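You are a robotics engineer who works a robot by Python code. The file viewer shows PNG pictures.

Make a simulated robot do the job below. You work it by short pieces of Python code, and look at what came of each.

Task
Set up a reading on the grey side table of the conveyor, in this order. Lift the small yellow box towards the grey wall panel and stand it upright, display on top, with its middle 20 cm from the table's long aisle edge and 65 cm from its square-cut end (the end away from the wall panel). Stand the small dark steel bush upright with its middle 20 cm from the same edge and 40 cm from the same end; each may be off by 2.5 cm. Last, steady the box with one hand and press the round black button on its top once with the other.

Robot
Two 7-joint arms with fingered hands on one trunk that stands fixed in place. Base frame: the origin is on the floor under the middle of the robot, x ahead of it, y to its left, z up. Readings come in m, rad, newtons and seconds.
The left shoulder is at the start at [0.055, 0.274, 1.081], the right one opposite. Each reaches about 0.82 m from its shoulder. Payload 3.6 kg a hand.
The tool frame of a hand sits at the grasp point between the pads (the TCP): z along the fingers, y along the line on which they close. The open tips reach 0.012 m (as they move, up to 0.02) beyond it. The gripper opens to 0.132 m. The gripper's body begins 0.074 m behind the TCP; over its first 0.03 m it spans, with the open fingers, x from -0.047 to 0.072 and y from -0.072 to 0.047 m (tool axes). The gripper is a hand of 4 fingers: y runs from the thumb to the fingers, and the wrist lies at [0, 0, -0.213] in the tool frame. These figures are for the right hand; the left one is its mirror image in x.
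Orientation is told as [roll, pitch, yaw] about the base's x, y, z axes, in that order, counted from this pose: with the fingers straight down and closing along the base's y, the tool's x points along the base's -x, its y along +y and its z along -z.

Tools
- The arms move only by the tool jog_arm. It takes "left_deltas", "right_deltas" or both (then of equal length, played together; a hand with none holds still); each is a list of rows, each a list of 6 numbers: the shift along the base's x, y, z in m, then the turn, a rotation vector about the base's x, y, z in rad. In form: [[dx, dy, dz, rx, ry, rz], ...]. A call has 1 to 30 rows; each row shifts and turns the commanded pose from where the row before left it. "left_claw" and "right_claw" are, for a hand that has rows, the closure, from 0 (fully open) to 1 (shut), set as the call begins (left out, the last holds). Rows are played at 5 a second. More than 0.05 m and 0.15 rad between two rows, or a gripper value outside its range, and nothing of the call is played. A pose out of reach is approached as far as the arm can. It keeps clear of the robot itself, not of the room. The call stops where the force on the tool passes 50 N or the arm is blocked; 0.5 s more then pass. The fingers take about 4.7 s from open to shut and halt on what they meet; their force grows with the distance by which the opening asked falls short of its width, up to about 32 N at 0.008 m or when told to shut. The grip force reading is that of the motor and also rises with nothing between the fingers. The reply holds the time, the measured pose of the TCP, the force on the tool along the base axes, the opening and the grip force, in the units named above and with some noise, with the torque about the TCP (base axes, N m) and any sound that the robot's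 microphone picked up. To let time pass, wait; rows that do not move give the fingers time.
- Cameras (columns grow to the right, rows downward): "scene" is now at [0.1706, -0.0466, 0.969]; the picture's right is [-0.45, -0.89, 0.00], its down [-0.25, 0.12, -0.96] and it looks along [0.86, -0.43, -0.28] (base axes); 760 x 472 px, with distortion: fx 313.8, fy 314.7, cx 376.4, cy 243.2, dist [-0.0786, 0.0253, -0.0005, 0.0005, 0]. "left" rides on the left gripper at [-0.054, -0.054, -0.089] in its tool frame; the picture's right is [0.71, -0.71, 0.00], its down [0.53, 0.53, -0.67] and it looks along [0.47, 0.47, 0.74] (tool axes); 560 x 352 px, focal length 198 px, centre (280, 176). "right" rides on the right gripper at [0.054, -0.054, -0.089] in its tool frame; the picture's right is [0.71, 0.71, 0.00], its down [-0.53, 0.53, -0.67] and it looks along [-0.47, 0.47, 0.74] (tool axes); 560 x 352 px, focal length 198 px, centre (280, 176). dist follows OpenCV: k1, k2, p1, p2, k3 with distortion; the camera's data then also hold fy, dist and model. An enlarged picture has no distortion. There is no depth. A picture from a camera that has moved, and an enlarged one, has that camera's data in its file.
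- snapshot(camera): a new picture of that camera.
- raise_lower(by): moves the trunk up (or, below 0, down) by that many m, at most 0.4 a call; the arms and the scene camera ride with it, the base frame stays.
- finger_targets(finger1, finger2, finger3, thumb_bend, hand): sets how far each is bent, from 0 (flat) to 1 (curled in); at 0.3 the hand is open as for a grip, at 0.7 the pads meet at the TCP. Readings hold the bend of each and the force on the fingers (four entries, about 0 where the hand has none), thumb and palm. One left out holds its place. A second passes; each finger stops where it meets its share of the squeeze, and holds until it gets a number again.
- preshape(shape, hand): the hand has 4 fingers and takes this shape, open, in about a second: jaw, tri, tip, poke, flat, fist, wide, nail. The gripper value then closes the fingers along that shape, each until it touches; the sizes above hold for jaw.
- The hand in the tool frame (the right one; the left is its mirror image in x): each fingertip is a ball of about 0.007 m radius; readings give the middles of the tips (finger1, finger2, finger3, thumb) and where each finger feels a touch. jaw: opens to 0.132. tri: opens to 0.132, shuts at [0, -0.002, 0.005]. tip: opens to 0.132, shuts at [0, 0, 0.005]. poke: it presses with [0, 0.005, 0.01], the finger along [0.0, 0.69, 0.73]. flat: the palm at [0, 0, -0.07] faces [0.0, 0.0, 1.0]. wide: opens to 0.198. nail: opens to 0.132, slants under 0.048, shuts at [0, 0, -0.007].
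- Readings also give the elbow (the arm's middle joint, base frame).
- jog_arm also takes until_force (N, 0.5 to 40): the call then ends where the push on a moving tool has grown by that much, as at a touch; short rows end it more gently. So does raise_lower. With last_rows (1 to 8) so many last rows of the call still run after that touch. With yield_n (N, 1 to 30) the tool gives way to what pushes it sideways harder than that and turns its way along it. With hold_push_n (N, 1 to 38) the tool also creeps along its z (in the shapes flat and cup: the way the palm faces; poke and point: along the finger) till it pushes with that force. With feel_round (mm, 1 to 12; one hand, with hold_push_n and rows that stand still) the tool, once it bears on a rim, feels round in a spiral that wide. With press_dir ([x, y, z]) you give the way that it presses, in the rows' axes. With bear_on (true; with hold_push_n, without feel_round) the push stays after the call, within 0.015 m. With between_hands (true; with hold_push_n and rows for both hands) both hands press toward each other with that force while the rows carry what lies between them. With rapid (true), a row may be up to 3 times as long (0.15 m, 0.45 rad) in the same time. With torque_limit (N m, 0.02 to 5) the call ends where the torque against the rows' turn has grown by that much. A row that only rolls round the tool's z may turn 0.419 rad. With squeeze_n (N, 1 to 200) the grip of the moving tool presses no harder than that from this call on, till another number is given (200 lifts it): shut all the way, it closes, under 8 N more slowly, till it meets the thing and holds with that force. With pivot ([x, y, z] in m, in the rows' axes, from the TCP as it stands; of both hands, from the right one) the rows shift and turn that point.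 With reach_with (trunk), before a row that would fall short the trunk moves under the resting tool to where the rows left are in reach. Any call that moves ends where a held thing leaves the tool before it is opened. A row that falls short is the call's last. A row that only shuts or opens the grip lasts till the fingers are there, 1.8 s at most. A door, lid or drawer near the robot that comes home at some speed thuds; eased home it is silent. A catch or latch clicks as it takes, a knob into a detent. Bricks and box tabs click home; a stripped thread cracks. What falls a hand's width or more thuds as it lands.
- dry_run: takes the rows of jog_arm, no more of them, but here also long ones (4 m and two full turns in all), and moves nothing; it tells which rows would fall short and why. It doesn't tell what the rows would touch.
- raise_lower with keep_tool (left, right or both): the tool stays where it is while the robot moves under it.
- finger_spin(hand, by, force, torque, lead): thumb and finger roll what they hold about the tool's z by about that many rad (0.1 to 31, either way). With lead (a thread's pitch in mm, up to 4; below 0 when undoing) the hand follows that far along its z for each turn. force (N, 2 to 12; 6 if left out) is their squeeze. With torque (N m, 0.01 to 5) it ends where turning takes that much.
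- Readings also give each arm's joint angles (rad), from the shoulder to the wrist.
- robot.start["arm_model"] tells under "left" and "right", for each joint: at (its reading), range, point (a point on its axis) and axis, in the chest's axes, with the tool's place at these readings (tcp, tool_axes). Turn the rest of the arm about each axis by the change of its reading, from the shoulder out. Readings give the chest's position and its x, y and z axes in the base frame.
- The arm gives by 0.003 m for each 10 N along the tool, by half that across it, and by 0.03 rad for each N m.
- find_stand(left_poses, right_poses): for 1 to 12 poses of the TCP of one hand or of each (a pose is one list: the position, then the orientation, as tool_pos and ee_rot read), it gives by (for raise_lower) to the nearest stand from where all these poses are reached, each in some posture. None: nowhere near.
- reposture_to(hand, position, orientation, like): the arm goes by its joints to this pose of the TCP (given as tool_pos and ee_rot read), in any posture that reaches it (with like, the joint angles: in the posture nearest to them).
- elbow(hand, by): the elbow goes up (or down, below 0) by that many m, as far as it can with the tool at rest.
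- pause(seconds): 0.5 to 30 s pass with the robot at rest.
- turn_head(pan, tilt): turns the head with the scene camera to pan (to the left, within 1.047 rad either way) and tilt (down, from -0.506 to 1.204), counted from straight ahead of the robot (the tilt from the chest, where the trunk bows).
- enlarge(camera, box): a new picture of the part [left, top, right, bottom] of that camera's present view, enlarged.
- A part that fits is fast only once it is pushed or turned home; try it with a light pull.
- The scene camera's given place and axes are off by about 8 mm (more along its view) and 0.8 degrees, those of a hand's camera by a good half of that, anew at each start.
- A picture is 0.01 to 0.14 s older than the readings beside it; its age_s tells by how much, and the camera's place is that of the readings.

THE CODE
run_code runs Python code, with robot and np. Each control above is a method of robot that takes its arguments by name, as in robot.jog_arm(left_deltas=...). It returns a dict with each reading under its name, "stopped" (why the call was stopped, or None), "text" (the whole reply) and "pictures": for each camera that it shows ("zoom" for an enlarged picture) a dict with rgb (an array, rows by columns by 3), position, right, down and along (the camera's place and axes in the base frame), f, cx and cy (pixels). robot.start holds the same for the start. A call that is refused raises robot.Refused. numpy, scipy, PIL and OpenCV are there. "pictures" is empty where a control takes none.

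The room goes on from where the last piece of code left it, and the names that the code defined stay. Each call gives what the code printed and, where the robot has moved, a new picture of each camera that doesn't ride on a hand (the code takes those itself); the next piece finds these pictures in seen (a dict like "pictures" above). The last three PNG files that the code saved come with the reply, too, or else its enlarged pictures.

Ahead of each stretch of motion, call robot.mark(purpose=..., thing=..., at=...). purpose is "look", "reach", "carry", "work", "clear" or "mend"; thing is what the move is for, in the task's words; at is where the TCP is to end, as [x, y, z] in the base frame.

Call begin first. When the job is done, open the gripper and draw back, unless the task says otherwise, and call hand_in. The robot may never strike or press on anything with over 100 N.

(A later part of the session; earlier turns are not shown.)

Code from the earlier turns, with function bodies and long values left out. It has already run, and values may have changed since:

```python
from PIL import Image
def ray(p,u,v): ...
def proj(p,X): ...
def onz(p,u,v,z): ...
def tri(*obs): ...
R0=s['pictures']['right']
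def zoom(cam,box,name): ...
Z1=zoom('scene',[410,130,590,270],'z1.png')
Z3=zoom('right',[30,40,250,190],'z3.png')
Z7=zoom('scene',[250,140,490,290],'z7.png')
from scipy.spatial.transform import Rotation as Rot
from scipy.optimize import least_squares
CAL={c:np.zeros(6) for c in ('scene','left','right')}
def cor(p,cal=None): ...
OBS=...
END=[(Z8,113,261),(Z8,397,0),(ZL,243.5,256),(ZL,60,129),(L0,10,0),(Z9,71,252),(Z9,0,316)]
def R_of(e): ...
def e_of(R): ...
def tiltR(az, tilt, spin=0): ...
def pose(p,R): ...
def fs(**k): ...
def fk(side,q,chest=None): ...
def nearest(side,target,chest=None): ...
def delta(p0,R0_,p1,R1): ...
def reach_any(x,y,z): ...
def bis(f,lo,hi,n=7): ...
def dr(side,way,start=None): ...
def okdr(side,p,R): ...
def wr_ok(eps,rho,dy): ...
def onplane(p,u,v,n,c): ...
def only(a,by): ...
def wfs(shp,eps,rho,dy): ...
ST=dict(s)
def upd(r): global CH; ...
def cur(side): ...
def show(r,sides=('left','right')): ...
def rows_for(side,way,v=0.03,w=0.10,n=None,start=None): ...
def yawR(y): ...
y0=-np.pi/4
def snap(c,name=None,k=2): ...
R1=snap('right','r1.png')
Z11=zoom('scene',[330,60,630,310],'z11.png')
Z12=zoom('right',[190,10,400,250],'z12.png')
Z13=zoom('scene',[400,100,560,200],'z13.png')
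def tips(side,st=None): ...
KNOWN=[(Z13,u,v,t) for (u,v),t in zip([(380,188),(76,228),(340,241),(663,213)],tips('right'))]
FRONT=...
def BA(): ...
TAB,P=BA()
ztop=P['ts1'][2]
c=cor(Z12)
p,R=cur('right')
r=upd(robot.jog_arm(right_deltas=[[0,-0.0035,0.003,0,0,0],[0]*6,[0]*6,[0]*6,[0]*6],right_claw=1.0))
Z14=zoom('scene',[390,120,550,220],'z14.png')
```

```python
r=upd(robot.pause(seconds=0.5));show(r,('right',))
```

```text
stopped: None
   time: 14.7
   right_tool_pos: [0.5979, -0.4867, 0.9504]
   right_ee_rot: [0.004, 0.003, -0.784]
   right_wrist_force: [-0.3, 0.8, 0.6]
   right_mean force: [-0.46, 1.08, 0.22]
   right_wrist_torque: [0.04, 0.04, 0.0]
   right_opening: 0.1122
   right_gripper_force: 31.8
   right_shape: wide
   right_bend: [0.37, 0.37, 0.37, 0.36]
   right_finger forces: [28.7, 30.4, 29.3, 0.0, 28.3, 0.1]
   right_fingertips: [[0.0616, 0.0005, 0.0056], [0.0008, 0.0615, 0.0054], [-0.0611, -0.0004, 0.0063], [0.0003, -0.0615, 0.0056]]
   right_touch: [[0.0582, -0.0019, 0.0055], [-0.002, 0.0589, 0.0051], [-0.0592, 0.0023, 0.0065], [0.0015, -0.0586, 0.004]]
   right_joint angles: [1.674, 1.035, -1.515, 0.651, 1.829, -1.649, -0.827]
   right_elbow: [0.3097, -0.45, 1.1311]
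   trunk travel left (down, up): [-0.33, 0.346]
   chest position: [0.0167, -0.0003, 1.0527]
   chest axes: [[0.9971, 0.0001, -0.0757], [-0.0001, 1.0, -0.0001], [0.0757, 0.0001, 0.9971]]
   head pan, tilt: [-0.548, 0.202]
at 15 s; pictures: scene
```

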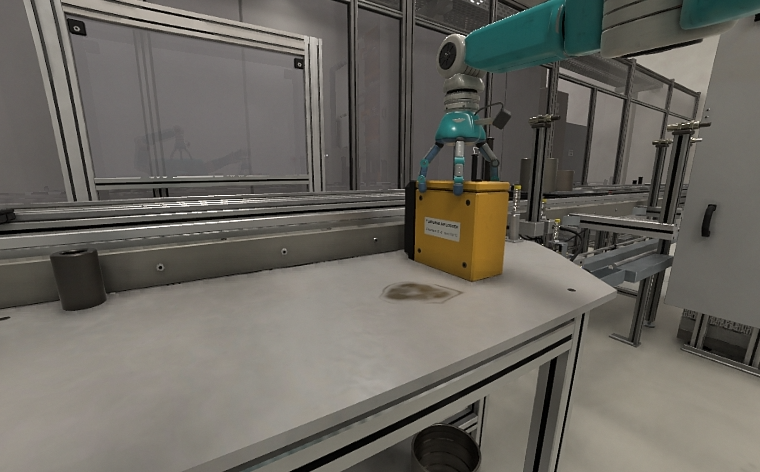

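```python
R2=snap('right');ST2=dict(ST)
TH=1.97;U=np.array([np.cos(TH),np.sin(TH)])
a=TAB[3];EX=np.array([np.cos(a),np.sin(a)]);EY=np.array([-np.sin(a),np.cos(a)])
GB=TAB[:2]+0.20*EX-0.65*EY;GS=TAB[:2]+0.20*EX-0.40*EY
tb=GB+0.003*U;print(GB,GS,tb)
robot.mark(purpose='carry',thing='small yellow box',at=[float(tb[0]),float(tb[1]),0.95])
r=upd(robot.jog_arm(right_deltas=rows_for('right',[([0.586,-0.487,1.005],yawR(y0))],v=0.015)))
show(r,('right',))
if r['stopped'] is None and min(np.array(r['right_finger forces'])[[0,1,2,4]])>10:
    rows=rows_for('right',[([0.575,-0.465,1.015],yawR(y0+TH*0.45)),([tb[0],tb[1],0.995],yawR(y0+TH-0.06)),([tb[0],tb[1],0.965],yawR(y0+TH))],v=0.015,w=0.11)
    t=robot.dry_run(right_deltas=rows)['text'];print(len(rows),t)
    if 'every row' in t:
        r=upd(robot.jog_arm(right_deltas=rows));show(r,('right',))
R3=snap('right','r3.png')
Image.fromarray(R2['rgb']).resize((1120,704),Image.LANCZOS).save('r2.png')
```

```text
[ 0.5691 -0.4499] [ 0.5686 -0.1999] [ 0.568  -0.4472]
stopped: None
   time: 16.1
   right_tool_pos: [0.5876, -0.4878, 1.0008]
   right_ee_rot: [0.01, -0.01, -0.785]
   right_wrist_force: [0.7, 1.2, -9.9]
   right_wrist_torque: [0.14, -0.41, -0.02]
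   right_opening: 0.0746
   right_gripper_force: 32.4
   right_shape: wide
   right_bend: [0.34, 0.7, 0.7, 0.47]
   right_finger forces: [41.5, 0.1, 0.1, 0.0, 41.1, 0.0]
   right_fingertips: [[0.0675, 0.0007, 0.0038], [-0.0006, 0.011, 0.0], [-0.0113, 0.0001, -0.0004], [0.0003, -0.0541, 0.0072]]
   right_touch: [[0.0646, -0.0024, 0.0029], -, -, [0.0025, -0.0524, 0.0049]]
   right_joint angles: [1.78, 1.089, -1.564, 0.7, 1.857, -1.709, -0.81]
   right_elbow: [0.3, -0.454, 1.1616]
   right joints allow a turn about the tool's z of: [3.84, -2.094]
   trunk travel left (down, up): [-0.33, 0.346]
   chest position: [0.0172, -0.0017, 1.0518]
   chest axes: [[0.9971, 0.0001, -0.0767], [-0.0001, 1.0, 0.0007], [0.0767, -0.0007, 0.9971]]
   head pan, tilt: [-0.548, 0.202]
at 16 s; pictures: scene, r3.png, r2.png
```

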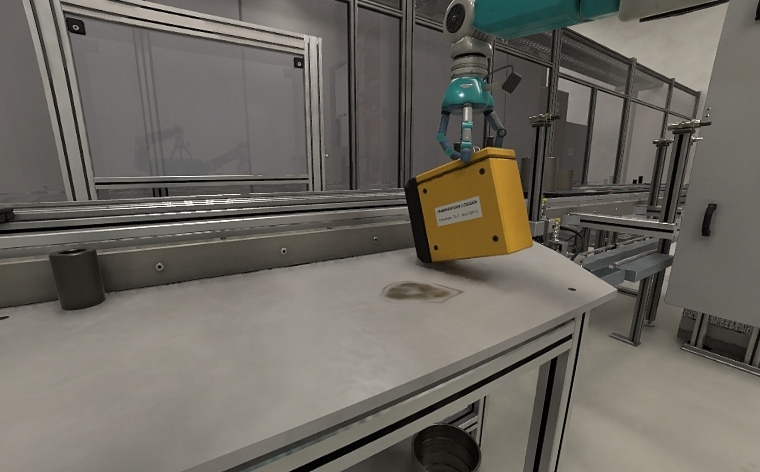

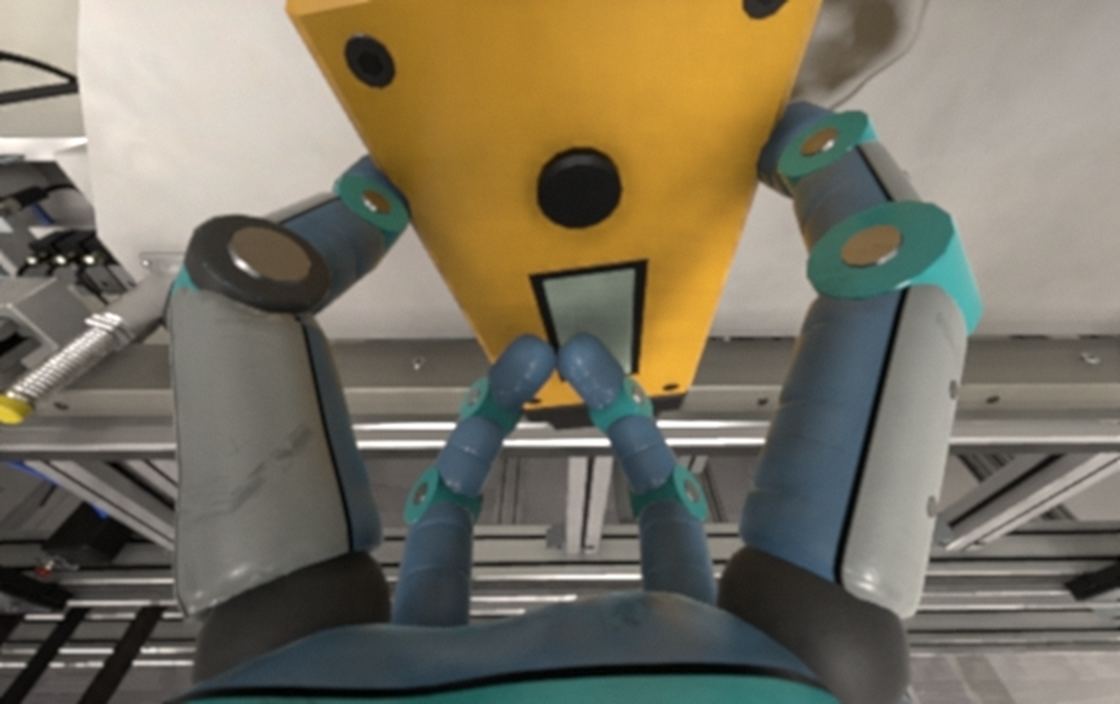

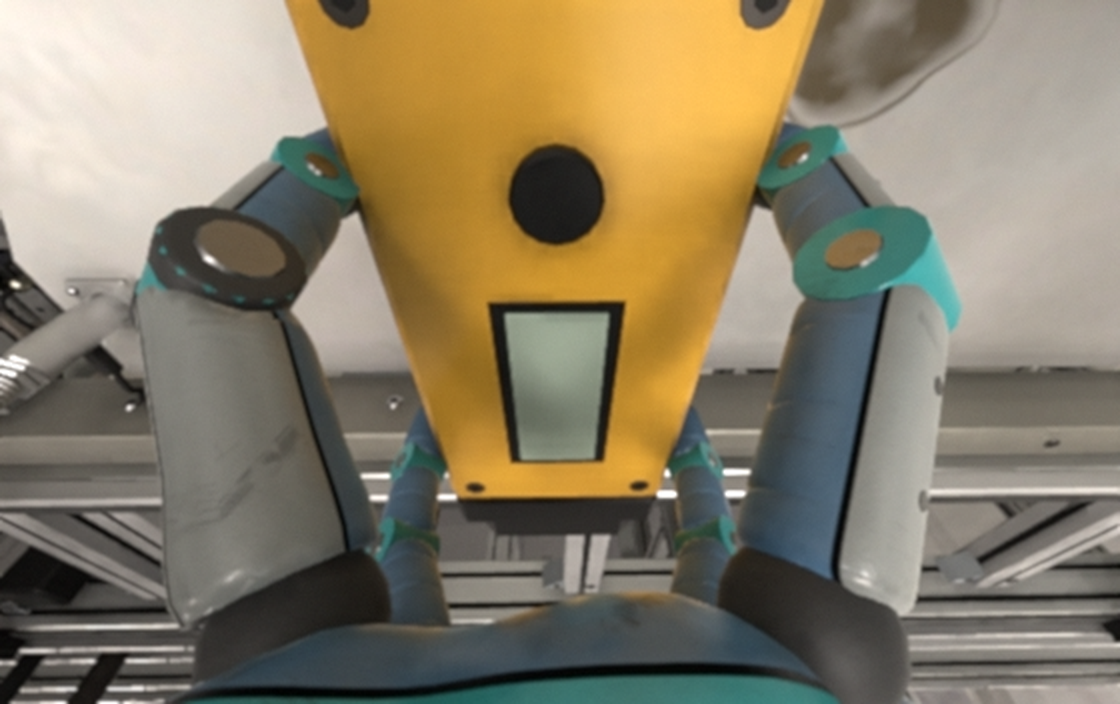

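```python
Z15=zoom('scene',[370,120,610,280],'z15.png');Z15['cam']='scene'
Z16=zoom('scene',[395,220,495,280],'z16.png');Z16['cam']='scene'
Z17=zoom('scene',[420,115,530,185],'z17.png');Z17['cam']='scene'
for t in tips('right'): print(t)
```

```text
[ 0.5404 -0.4396  0.9963]
[ 0.5958 -0.4804  1.0009]
[ 0.5957 -0.4957  1.0013]
[ 0.5493 -0.5259  0.9931]
at 16 s; pictures: z15.png, z16.png, z17.png
```

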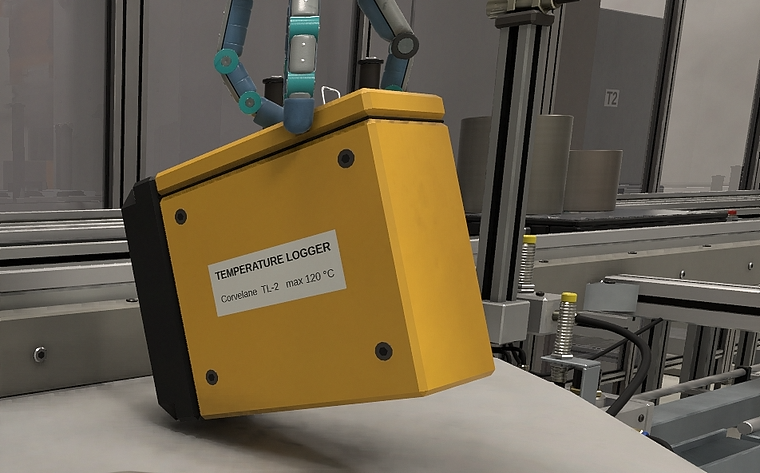

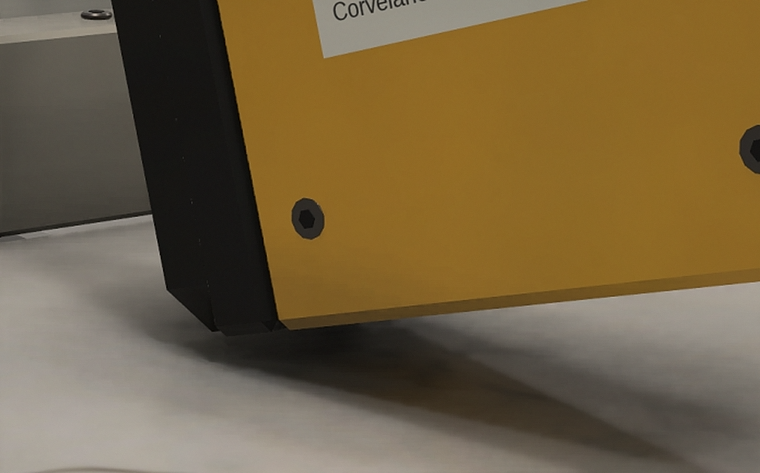

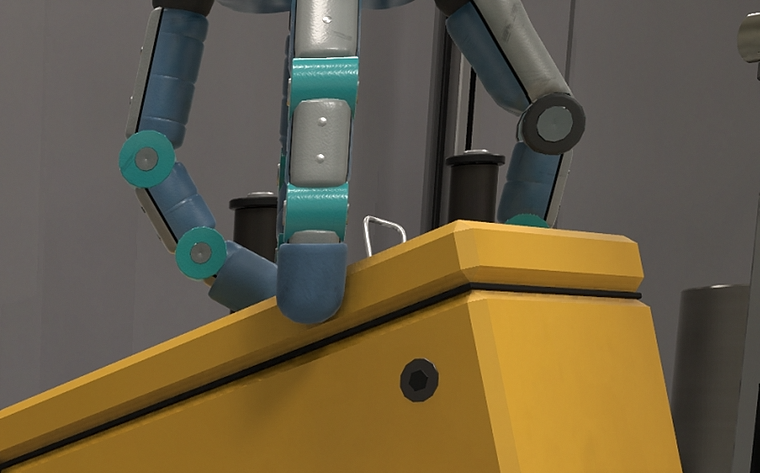

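```python
B0=np.array([0.610,-0.485,0.799])
BP={'s_nl':[0.535,-0.4445,0.825],'s_nu':[0.535,-0.4445,0.927],'s_fl':[0.653,-0.4445,0.825],'s_fu':[0.653,-0.4445,0.927],
    't_nr':[0.5275,-0.5152,0.9596],'t_nl':[0.5275,-0.4548,0.9596],'t_fr':[0.6624,-0.5152,0.9596],'t_fl':[0.6624,-0.4548,0.9596],'btn':[0.555,-0.485,0.9626]}
BP={k:np.array(v)-B0 for k,v in BP.items()}
def boxfit(obs,x0):
    cs=[(cor(p),k,u,v) for p,k,u,v in obs]
    def res(x):
        R=Rot.from_rotvec(x[3:]).as_matrix();o=[]
        for c,k,u,v in cs:
            X=x[:3]+R@BP[k];oo,d=ray(c,u,v);w=X-oo;o+=list((w-d*(w@d))*1000)
        return np.array(o)
    o=least_squares(res,x0);print('rms mm',np.sqrt(np.mean(o.fun**2)*3))
    return o.x[:3],Rot.from_rotvec(o.x[3:]).as_matrix()
bp,bR=boxfit([(Z15,'s_nl',383,351),(Z15,'s_nu',346,158),(Z15,'s_fl',212,377),(Z15,'s_fu',181,216),
              (R3,'t_nr',185,30.5),(R3,'btn',289.7,94.5),(R3,'t_fl',335.5,193.5),(R3,'t_fr',267,200.3)],np.r_[0.56,-0.48,0.83,0,0.4,0])
print(bp,Rot.from_matrix(bR).as_euler('xyz'))
for k,v in {'farL':[0.078,0.04,0],'farR':[0.078,-0.04,0],'endL':[0.093,0.03,0.013],'nearL':[-0.092,0.04,0],'nearR':[-0.092,-0.04,0]}.items(): print(k,bp+bR@v)
print((tips('right')-bp)@bR)
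R3b=snap('right');print(np.abs(R3b['rgb'].astype(int)-R3['rgb']).mean())
```

```text
rms mm 0.6857637455963739
[ 0.5498 -0.4796  0.8299] [0.005  0.2978 0.1409]
farL [ 0.618  -0.4296  0.8072]
farR [ 0.6291 -0.5088  0.8068]
endL [ 0.6374 -0.437   0.8152]
nearL [ 0.4571 -0.4524  0.8571]
nearR [ 0.4682 -0.5316  0.8567]
[[-0.0523  0.0417  0.1578]
 [-0.0067 -0.0064  0.1769]
 [-0.009  -0.0215  0.1766]
 [-0.0546 -0.0449  0.1541]]
8.923740192099567
at 16 s; pictures: none, as the robot has not moved
```

```python
p,R=cur('right')
edge=bp+bR@[0.078,0,0]; ax=bR[:,1].copy();ax[2]=0;ax/=np.linalg.norm(ax)
dz=np.array([0,0,-0.009])
poses=[(p+dz*0.4,R),(p+dz*0.9,R)]
for f in (0.1,0.27,0.46,0.65,0.81,0.93,1.0,1.02):
    Q=Rot.from_rotvec(-ax*0.298*f).as_matrix()
    poses.append((edge+dz+Q@(p-edge)+[0,0,-0.0015*f],Q@R))
rows=[];pp,RR=p,R
for a_,b_ in poses: rows.append(delta(pp,RR,a_,b_));pp,RR=a_,b_
t=robot.dry_run(right_deltas=rows)['text'];print(t,pp)
if 'every row' in t:
    robot.mark(purpose='mend',thing='small yellow box',at=[float(v) for v in pp])
    r=upd(robot.jog_arm(right_deltas=rows));show(r,('right',))
R4=snap('right','r4.png')
Z18=zoom('scene',[380,130,620,300],'z18.png');Z18['cam']='scene'
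```

```text
every row is in reach
right fingertips at the last pose, as now bent (base frame): [[0.486, -0.447, 0.956], [0.537, -0.487, 0.975], [0.537, -0.502, 0.974], [0.496, -0.532, 0.953]] [ 0.5319 -0.4956  0.9699]
stopped: None
   time: 18.8
   right_tool_pos: [0.5297, -0.4945, 0.9731]
   right_ee_rot: [0.259, -0.182, -0.809]
   right_wrist_force: [-0.3, 1.1, -8.6]
   right_wrist_torque: [0.24, -0.28, 0.21]
   right_opening: 0.0739
   right_gripper_force: 32.0
   right_shape: wide
   right_bend: [0.35, 0.72, 0.72, 0.43]
   right_finger forces: [38.9, 0.0, 0.0, 0.0, 37.6, 0.1]
   right_fingertips: [[0.0649, 0.0, 0.005], [-0.0003, 0.0094, -0.0009], [-0.0081, 0.0003, -0.0008], [0.0002, -0.0557, 0.0068]]
   right_touch: [[0.063, -0.0014, 0.0052], -, -, [0.0019, -0.0545, 0.0028]]
   right_joint angles: [1.658, 1.588, -1.482, 1.503, 1.829, -1.288, -0.527]
   right_elbow: [0.1789, -0.5494, 1.1618]
   right joints allow a turn about the tool's z of: [3.491, -2.443]
   trunk travel left (down, up): [-0.33, 0.346]
   chest position: [0.0169, -0.0015, 1.0519]
   chest axes: [[0.9971, 0.0001, -0.0764], [-0.0001, 1.0, 0.0005], [0.0764, -0.0005, 0.9971]]
   head pan, tilt: [-0.548, 0.202]
at 19 s; pictures: scene, r4.png, z18.png
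```

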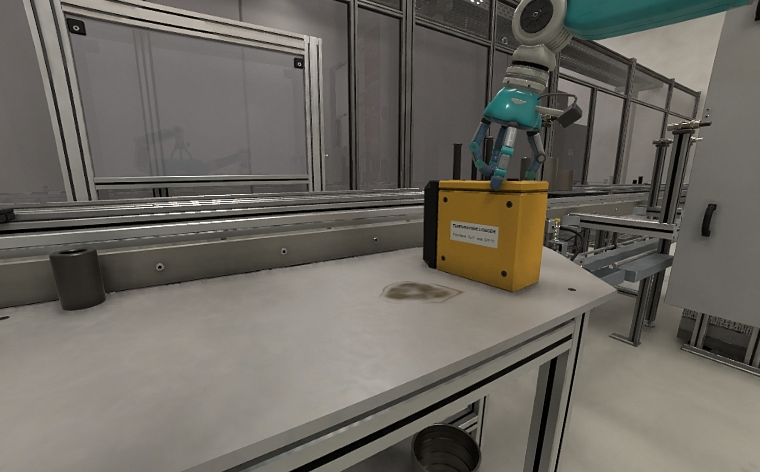

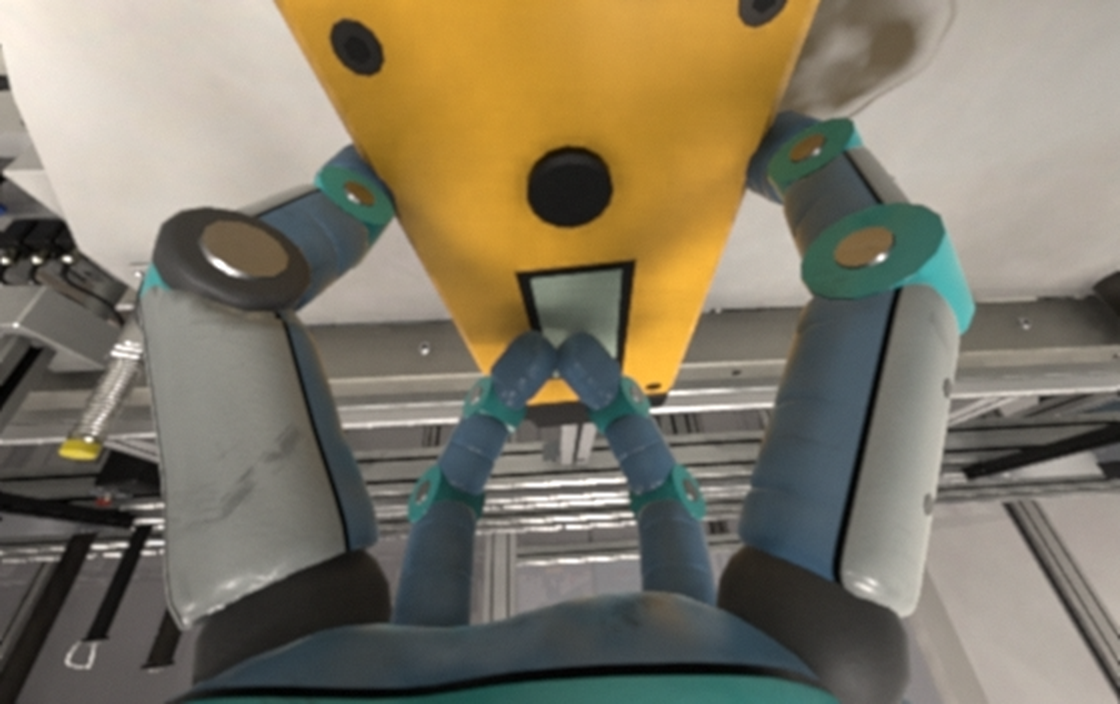

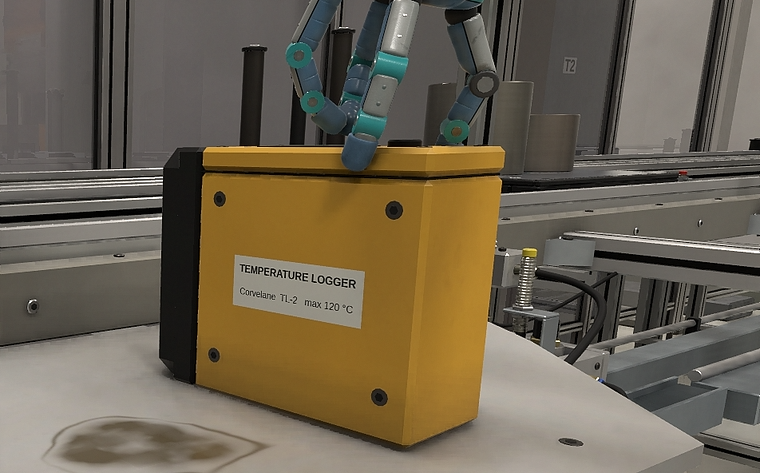

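```python
bp,bR=boxfit([(Z18,'s_nl',379,396.5),(Z18,'s_nu',394,210),(Z18,'s_fl',214,355),(Z18,'s_fu',219.5,199),
              (R4,'t_nr',178.5,23.5),(R4,'btn',284.7,94),(R4,'t_fl',327,193),(R4,'t_nl',380.5,2)],np.r_[0.56,-0.48,0.83,0,0.,0])
print(bp,Rot.from_matrix(bR).as_euler('xyz'))
for k,v in {'farL':[0.078,0.04,0],'farR':[0.078,-0.04,0],'nearL':[-0.092,0.04,0],'nearR':[-0.092,-0.04,0]}.items(): print(k,bp+bR@v)
print((tips('right')-bp)@bR)
print((cur('right')[0]-bp)@bR)
```

```text
rms mm 0.5697503942217712
[ 0.5425 -0.4858  0.7993] [0.0052 0.0125 0.0981]
farL [ 0.6162 -0.4383  0.7985]
farR [ 0.624  -0.518   0.7981]
nearL [ 0.447  -0.455   0.8007]
nearR [ 0.4549 -0.5346  0.8003]
[[-0.0533  0.0438  0.1564]
 [-0.009  -0.0008  0.177 ]
 [-0.0109 -0.0126  0.176 ]
 [-0.0543 -0.0415  0.1528]]
[-0.0158 -0.0065  0.1736]
at 19 s; pictures: none, as the robot has not moved
```

```python
byaw=0.098
bx=np.array([np.cos(byaw),np.sin(byaw),0])
gp=np.array([bp[0],bp[1],0.9445])-0.025*bx
gR=tiltR(byaw,0.2,byaw-np.pi)
robot.mark(purpose='mend',thing='small yellow box',at=[float(v) for v in gp])
r=upd(robot.jog_arm(right_deltas=[[-0.0015,0,-0.004,0,0,0]]));print(r['right_wrist_force'],r['right_tool_pos'])
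r=upd(robot.preshape(shape='tip',hand='right'));show(r,('right',))
p,R=cur('right')
rows=rows_for('right',[(p+[0,0.003,0.03],R),(gp+[0,0,0.055],tiltR(byaw,0.2,byaw-np.pi+0.5)),(gp+[0,0,0.03],gR)],v=0.015,w=0.13)
t=robot.dry_run(right_deltas=rows)['text'];print(len(rows),t)
if 'every row' in t and max(r['right_finger forces'])<2:
    r=upd(robot.jog_arm(right_deltas=rows));show(r,('right',))
R5=snap('right','r5.png')
Z19=zoom('scene',[380,130,620,300],'z19.png');Z19['cam']='scene'
```

```text
[-0.9, 1.6, -2.8] [0.5292, -0.4939, 0.9718]
stopped: None
   time: 20.4
   right_tool_pos: [0.5297, -0.4952, 0.9679]
   right_ee_rot: [0.246, -0.182, -0.811]
   right_wrist_force: [0.6, 0.8, -0.1]
   right_wrist_torque: [0.01, 0.01, 0.0]
   right_opening: 0.1305
   right_gripper_force: 0.1
   right_shape: tip
   right_bend: [0.13, 0.32, 0.11, 0.32]
   right_finger forces: [0.1, 0.0, 0.0, 0.0, 0.1, 0.0]
   right_fingertips: [[0.0901, -0.0002, -0.0042], [-0.0007, 0.0698, 0.0049], [-0.0923, -0.0007, -0.0061], [0.0003, -0.0717, 0.0065]]
   right_joint angles: [1.651, 1.585, -1.485, 1.504, 1.82, -1.286, -0.522]
   right_elbow: [0.1826, -0.549, 1.1606]
   trunk travel left (down, up): [-0.33, 0.346]
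   chest position: [0.0172, 0.0002, 1.052]
   chest axes: [[0.9971, 0.0001, -0.0758], [-0.0001, 1.0, -0.0001], [0.0758, 0.0001, 0.9971]]
   head pan, tilt: [-0.548, 0.202]
24 every row is in reach
right fingertips at the last pose, as now bent (base frame): [[0.603, -0.478, 0.997], [0.525, -0.557, 0.969], [0.425, -0.497, 0.963], [0.51, -0.416, 0.969]]
stopped: None
   time: 25.6
   right_tool_pos: [0.5169, -0.4868, 0.9747]
   right_ee_rot: [0.001, 0.2, -3.045]
   right_wrist_force: [-0.4, 0.0, 0.0]
   right_wrist_torque: [-0.02, -0.01, 0.0]
   right_opening: 0.131
   right_gripper_force: 0.0
   right_shape: tip
   right_bend: [0.08, 0.3, 0.06, 0.31]
   right_finger forces: [0.0, 0.0, 0.1, 0.1, 0.0, 0.0]
   right_fingertips: [[0.0923, 0.0, -0.0058], [0.0001, 0.0722, 0.0058], [-0.0962, 0.0005, -0.0086], [-0.0002, -0.0737, 0.0048]]
   right_joint angles: [1.772, 1.546, -1.607, 1.485, 1.855, -1.384, 1.752]
   right_elbow: [0.187, -0.5434, 1.1715]
   right joints allow a turn about the tool's z of: [1.222, -4.712]
   trunk travel left (down, up): [-0.33, 0.346]
   chest position: [0.0162, 0.0012, 1.0535]
   chest axes: [[0.9972, 0.0, -0.075], [0.0, 1.0, 0.0001], [0.075, -0.0001, 0.9972]]
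   head pan, tilt: [-0.548, 0.202]
at 26 s; pictures: scene, r5.png, z19.png
```

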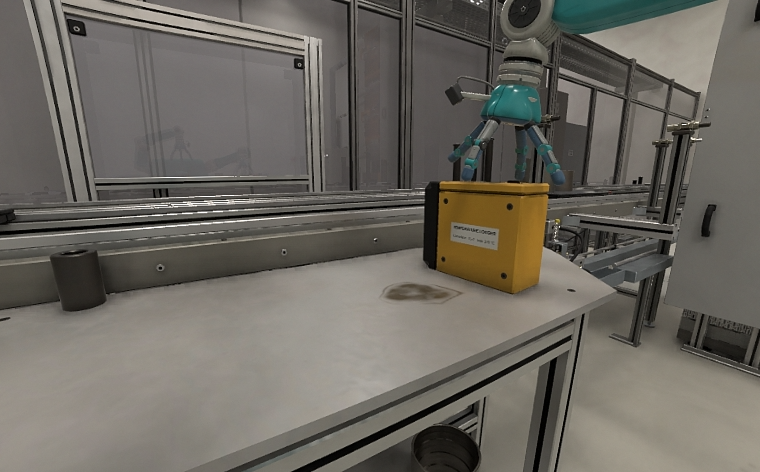

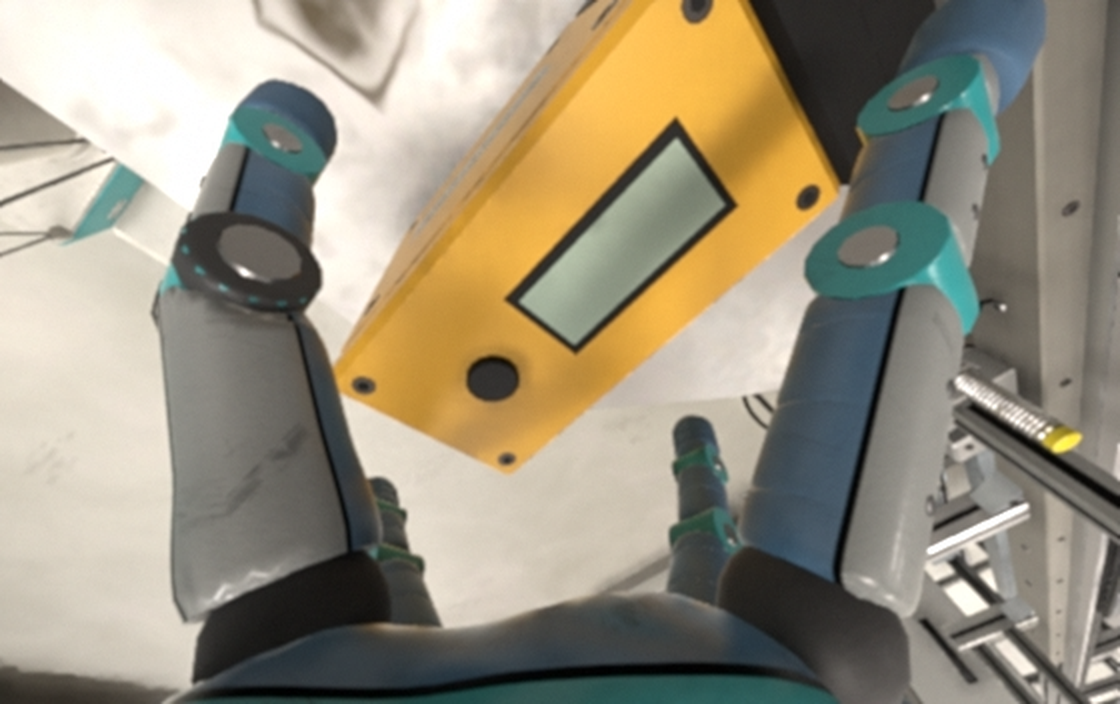

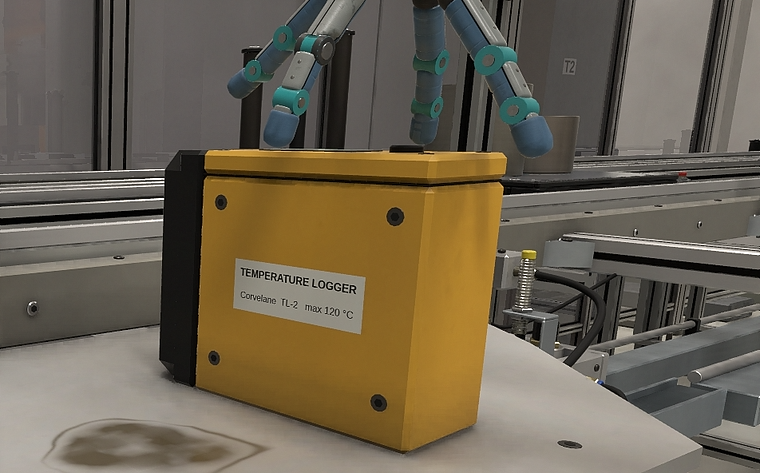

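```python
bp,bR=boxfit([(Z19,'s_nl',378.5,402),(Z19,'s_nu',395,216.5),(Z19,'s_fl',214,358),(Z19,'s_fu',221,202),
              (R5,'t_nr',253.3,229.5),(R5,'btn',246.3,189.7),(R5,'t_fl',348.5,3.5),(R5,'t_nl',181.7,192.5),(R5,'t_fr',404,98.7)],np.r_[0.56,-0.48,0.8,0,0.,0])
print(bp,Rot.from_matrix(bR).as_euler('xyz'))
print('edge',onz(cor(R5),0,40,TAB[2]),onz(cor(R5),90,103,TAB[2]),'stain',onz(cor(R5),190,53,TAB[2]))
byaw=Rot.from_matrix(bR).as_euler('xyz')[2]
bx=np.array([np.cos(byaw),np.sin(byaw),0])
gp=np.array([bp[0],bp[1],0.9445])-0.026*bx
gR=tiltR(byaw,0.2,byaw-np.pi);print(gp)
robot.mark(purpose='reach',thing='small yellow box',at=[float(v) for v in gp])
r=upd(robot.jog_arm(right_deltas=rows_for('right',[(gp,gR)],n=5),right_claw=0.2,until_force=4));show(r,('right',))
if r['stopped'] is None and max(r['right_finger forces'])<2:
    r=upd(robot.jog_arm(right_deltas=[[0]*6]*4,right_claw=1.0));show(r,('right',))
R6=snap('right','r6.png')
Z20=zoom('scene',[420,110,600,230],'z20.png');Z20['cam']='scene'
```

```text
rms mm 1.0565406130796389
[ 0.5422 -0.4852  0.7978] [0.0111 0.003  0.0947]
edge [ 0.3692 -0.283   0.799 ] [ 0.3685 -0.3608  0.799 ] stain [ 0.494  -0.4021  0.799 ]
[ 0.5163 -0.4877  0.9445]
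stopped: None
   time: 27.2
   right_tool_pos: [0.5161, -0.4878, 0.9455]
   right_ee_rot: [0.001, 0.2, -3.045]
   right_wrist_force: [-0.1, -0.1, -0.3]
   right_wrist_torque: [0.02, -0.01, -0.02]
   right_opening: 0.1047
   right_gripper_force: 0.1
   right_shape: tip
   right_bend: [0.06, 0.38, 0.05, 0.38]
   right_finger forces: [0.0, 0.1, 0.1, 0.0, 0.0, 0.0]
   right_fingertips: [[0.0941, 0.0, -0.0077], [0.0003, 0.0591, 0.0042], [-0.098, -0.0002, -0.0095], [0.0004, -0.0583, 0.0049]]
   right_joint angles: [1.714, 1.548, -1.616, 1.513, 1.84, -1.314, 1.759]
   right_elbow: [0.189, -0.5473, 1.1636]
   right joints allow a turn about the tool's z of: [1.222, -4.712]
   trunk travel left (down, up): [-0.33, 0.346]
   chest position: [0.0164, 0.0012, 1.0535]
   chest axes: [[0.9972, 0.0, -0.0753], [0.0, 1.0, 0.0001], [0.0753, -0.0001, 0.9972]]
   head pan, tilt: [-0.548, 0.202]
stopped: None
   time: 30.0
   right_tool_pos: [0.517, -0.4872, 0.9456]
   right_ee_rot: [0.004, 0.204, -3.041]
   right_wrist_force: [-0.7, 0.6, 0.1]
   right_mean force: [-0.09, 0.08, -0.06]
   right_wrist_torque: [-0.01, -0.16, -0.01]
   right_opening: 0.0731
   right_gripper_force: 32.0
   right_shape: tip
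   right_bend: [0.15, 0.47, 0.19, 0.48]
   right_finger forces: [1.9, 30.1, 2.6, 0.1, 31.5, 0.0]
   right_fingertips: [[0.0875, 0.0, -0.0019], [0.0004, 0.0454, 0.005], [-0.0839, -0.0004, 0.0005], [0.0003, -0.0414, 0.0051]]
   right_touch: [[0.0862, -0.0002, 0.0034], [0.0006, 0.0408, 0.0047], [-0.0629, 0.0002, -0.0284], [0.0, -0.0393, 0.0057]]
   right_joint angles: [1.712, 1.552, -1.616, 1.52, 1.838, -1.309, 1.763]
   right_elbow: [0.189, -0.5473, 1.1636]
   right joints allow a turn about the tool's z of: [1.222, -4.712]
   trunk travel left (down, up): [-0.33, 0.346]
   chest position: [0.0162, 0.0013, 1.0535]
   chest axes: [[0.9972, 0.0, -0.0751], [0.0, 1.0, 0.0], [0.0751, 0.0, 0.9972]]
   head pan, tilt: [-0.548, 0.202]
at 30 s; pictures: scene, r6.png, z20.png
```

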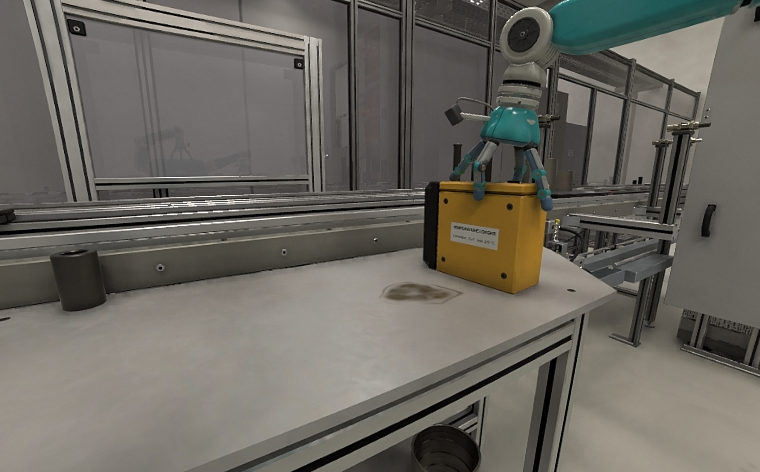

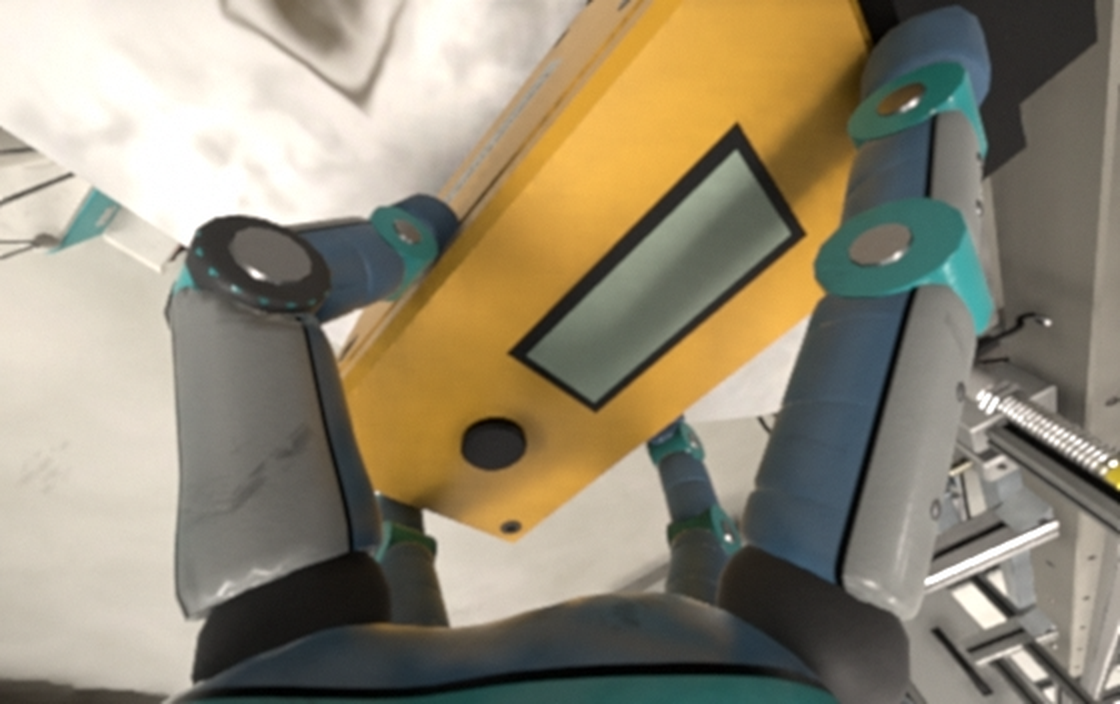

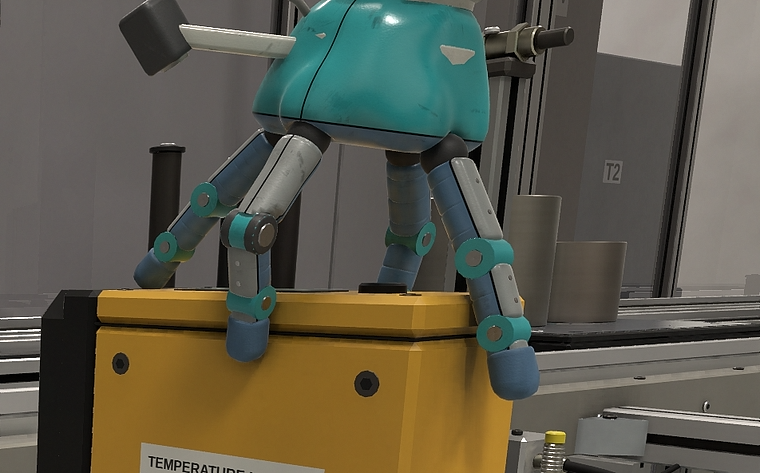

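```python
p,R=cur('right');gp0,gR0=p.copy(),R.copy()
def Rz(a): return Rot.from_euler('z',a).as_matrix()
DTH=TH-byaw
BT=GB+0.015*U
off=Rz(DTH)@np.r_[bp[:2]-p[:2],0]
tp=np.r_[BT,p[2]]-off;print(BT,tp)
robot.mark(purpose='carry',thing='small yellow box',at=[float(v) for v in tp])
r=upd(robot.jog_arm(right_deltas=rows_for('right',[(p+[0,0,0.05],R)],n=7)));show(r,('right',))
ff=r['right_finger forces']
if r['stopped'] is None and min(ff[1],ff[4])>20 and r['right_opening']>0.068 and r['right_bend'][0]<0.22 and r['right_bend'][2]<0.26:
    rows=rows_for('right',[((p+tp)/2+[0,0,0.065],Rz(DTH*0.45)@R),(tp+[0,0,0.045],Rz(DTH-0.06)@R),(tp+[0,0,0.018],Rz(DTH)@R)],v=0.015,w=0.11,start=(p+[0,0,0.05],R))
    t=robot.dry_run(right_deltas=rows)['text'];print(len(rows),t)
    if 'every row' in t:
        r=upd(robot.jog_arm(right_deltas=rows));show(r,('right',))
R7=snap('right','r7.png')
Z21=zoom('scene',[370,110,610,290],'z21.png');Z21['cam']='scene'
```

```text
[ 0.5633 -0.4361] [ 0.5727 -0.4596  0.9456]
stopped: None
   time: 31.9
   right_tool_pos: [0.5161, -0.4886, 0.9931]
   right_ee_rot: [0.001, 0.189, -3.044]
   right_wrist_force: [0.7, -0.1, -14.7]
   right_wrist_torque: [0.01, 0.26, -0.05]
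   right_opening: 0.0731
   right_gripper_force: 32.0
   right_shape: tip
   right_bend: [0.27, 0.47, 0.22, 0.48]
   right_finger forces: [0.0, 30.2, 2.7, 0.0, 30.4, 0.1]
   right_fingertips: [[0.0757, -0.0002, 0.0044], [0.0004, 0.0454, 0.005], [-0.0808, 0.0003, 0.0003], [0.0003, -0.0414, 0.0051]]
   right_touch: [-, [0.0, 0.0412, 0.005], [-0.0773, -0.0002, 0.003], [0.0001, -0.0388, 0.0046]]
   right_joint angles: [1.831, 1.543, -1.627, 1.452, 1.874, -1.436, 1.733]
   right_elbow: [0.188, -0.5382, 1.1786]
   right joints allow a turn about the tool's z of: [1.222, -4.712]
   trunk travel left (down, up): [-0.33, 0.346]
   chest position: [0.0174, -0.0017, 1.0528]
   chest axes: [[0.997, 0.0001, -0.0769], [0.0, 1.0, 0.001], [0.0769, -0.001, 0.997]]
   head pan, tilt: [-0.548, 0.202]
at 32 s; pictures: scene, r7.png, z21.png
```

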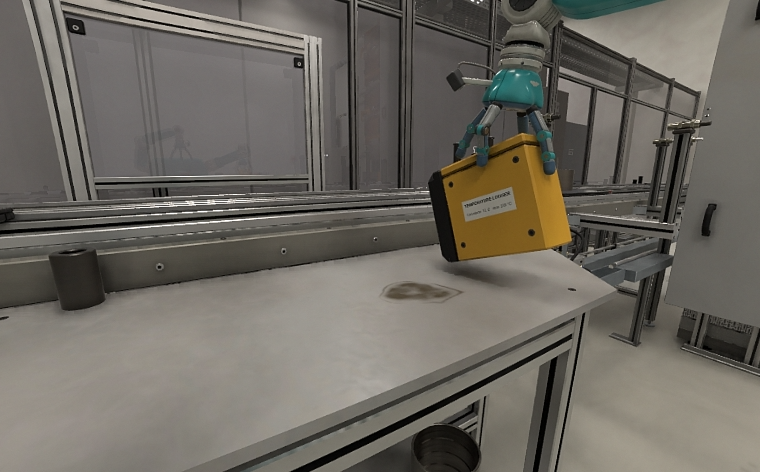

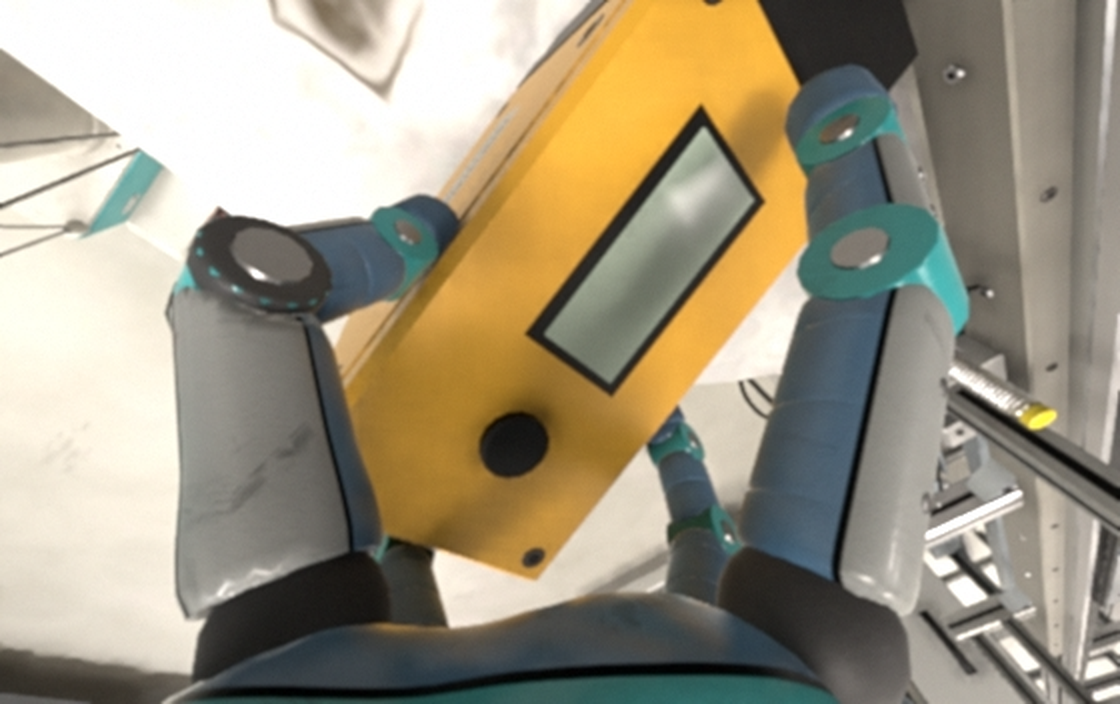

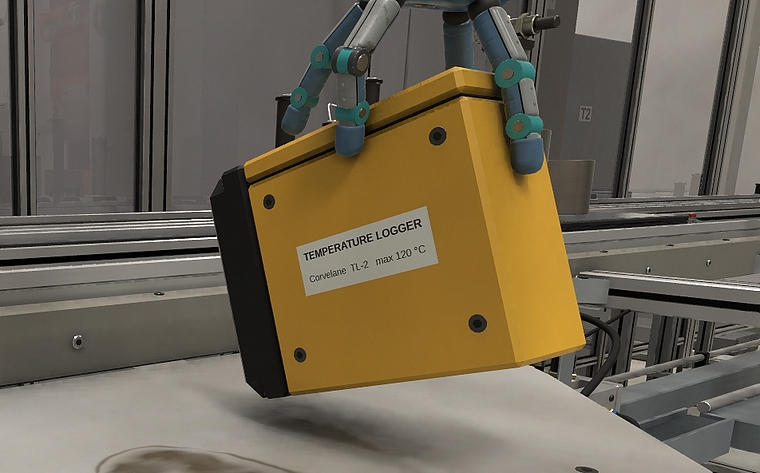

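```python
bp1,bR1=boxfit([(Z21,'s_nl',477.5,323.5),(Z21,'s_nu',437.5,136),(Z21,'s_fl',299.5,354.5),(Z21,'s_fu',269,201.5),
              (R7,'t_nr',266.5,278.7),(R7,'btn',257.5,223)],np.r_[0.52,-0.48,0.85,0,0.3,0])
print(bp1,Rot.from_matrix(bR1).as_euler('xyz'))
for k,v in {'farL':[0.078,0.04,0],'endL':[0.093,0.04,0],'endR':[0.093,-0.04,0],'nearL':[-0.092,0.04,0]}.items(): print(k,bp1+bR1@v)
print((tips('right')-bp1)@bR1)
print('tcp in box now',(cur('right')[0]-bp1)@bR1,'before',(gp0-bp)@bR)
```

```text
rms mm 0.4626516863174014
[ 0.4973 -0.4916  0.8442] [0.0045 0.3179 0.1039]
farL [ 0.5669 -0.4441  0.8199]
endL [ 0.581  -0.4426  0.8153]
endR [ 0.5892 -0.5222  0.8149]
nearL [ 0.4063 -0.4608  0.8731]
[[ 0.0398  0.0015  0.1803]
 [-0.026  -0.0438  0.1434]
 [-0.099   0.0017  0.1079]
 [-0.0255  0.043   0.143 ]]
tcp in box now [-0.0285  0.0016  0.1474] before [-0.0257  0.0021  0.1477]
at 32 s; pictures: none, as the robot has not moved
```

```python
p,R=cur('right')
DTH=TH-0.104
edge1=bp1+bR1@[0.093,0,0]
edgeT=np.r_[BT+0.093*U,TAB[2]]
td=edgeT+Rz(DTH)@(p-edge1);print(td)
rows=rows_for('right',[(p+0.15*(td-p)+[0,0,0.025],Rz(DTH*0.2)@R),(td+[0,0,0.04],Rz(DTH-0.08)@R),(td+[0,0,0.015],Rz(DTH)@R)],v=0.015,w=0.10)
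t=robot.dry_run(right_deltas=rows)['text'];print(len(rows),t)
if 'every row' in t:
    r=upd(robot.jog_arm(right_deltas=rows));show(r,('right',))
R8=snap('right','r8.png')
Z22=zoom('scene',[340,110,580,290],'z22.png');Z22['cam']='scene'
```

```text
[ 0.5532 -0.4147  0.977 ]
24 every row is in reach
right fingertips at the last pose, as now bent (base frame): [[0.524, -0.345, 1.004], [0.594, -0.396, 0.988], [0.583, -0.487, 0.976], [0.514, -0.43, 0.988]]
stopped: None
   time: 37.9
   right_tool_pos: [0.5537, -0.4127, 0.9942]
   right_ee_rot: [0.0, 0.198, -1.175]
   right_wrist_force: [0.0, 0.7, -14.1]
   right_wrist_torque: [-0.2, -0.04, 0.03]
   right_opening: 0.0731
   right_gripper_force: 31.9
   right_shape: tip
   right_bend: [0.27, 0.47, 0.2, 0.48]
   right_finger forces: [0.0, 30.5, 1.9, 0.0, 30.6, 0.0]
   right_fingertips: [[0.0757, -0.0002, 0.0044], [0.0004, 0.0454, 0.005], [-0.083, 0.0004, 0.0002], [0.0003, -0.0414, 0.0051]]
   right_touch: [-, [-0.0001, 0.0422, 0.005], [-0.0776, 0.0004, 0.0026], [0.0002, -0.0379, 0.0053]]
   right_joint angles: [1.723, 1.176, -1.438, 0.997, 2.004, -1.747, -0.176]
   right_elbow: [0.2817, -0.4742, 1.1574]
   right joints allow a turn about the tool's z of: [3.316, -2.793]
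   trunk travel left (down, up): [-0.33, 0.346]
   chest position: [0.0184, 0.0002, 1.0539]
   chest axes: [[0.9971, 0.0, -0.0765], [0.0, 1.0, 0.0007], [0.0765, -0.0007, 0.9971]]
   head pan, tilt: [-0.548, 0.202]
at 38 s; pictures: scene, r8.png, z22.png
```

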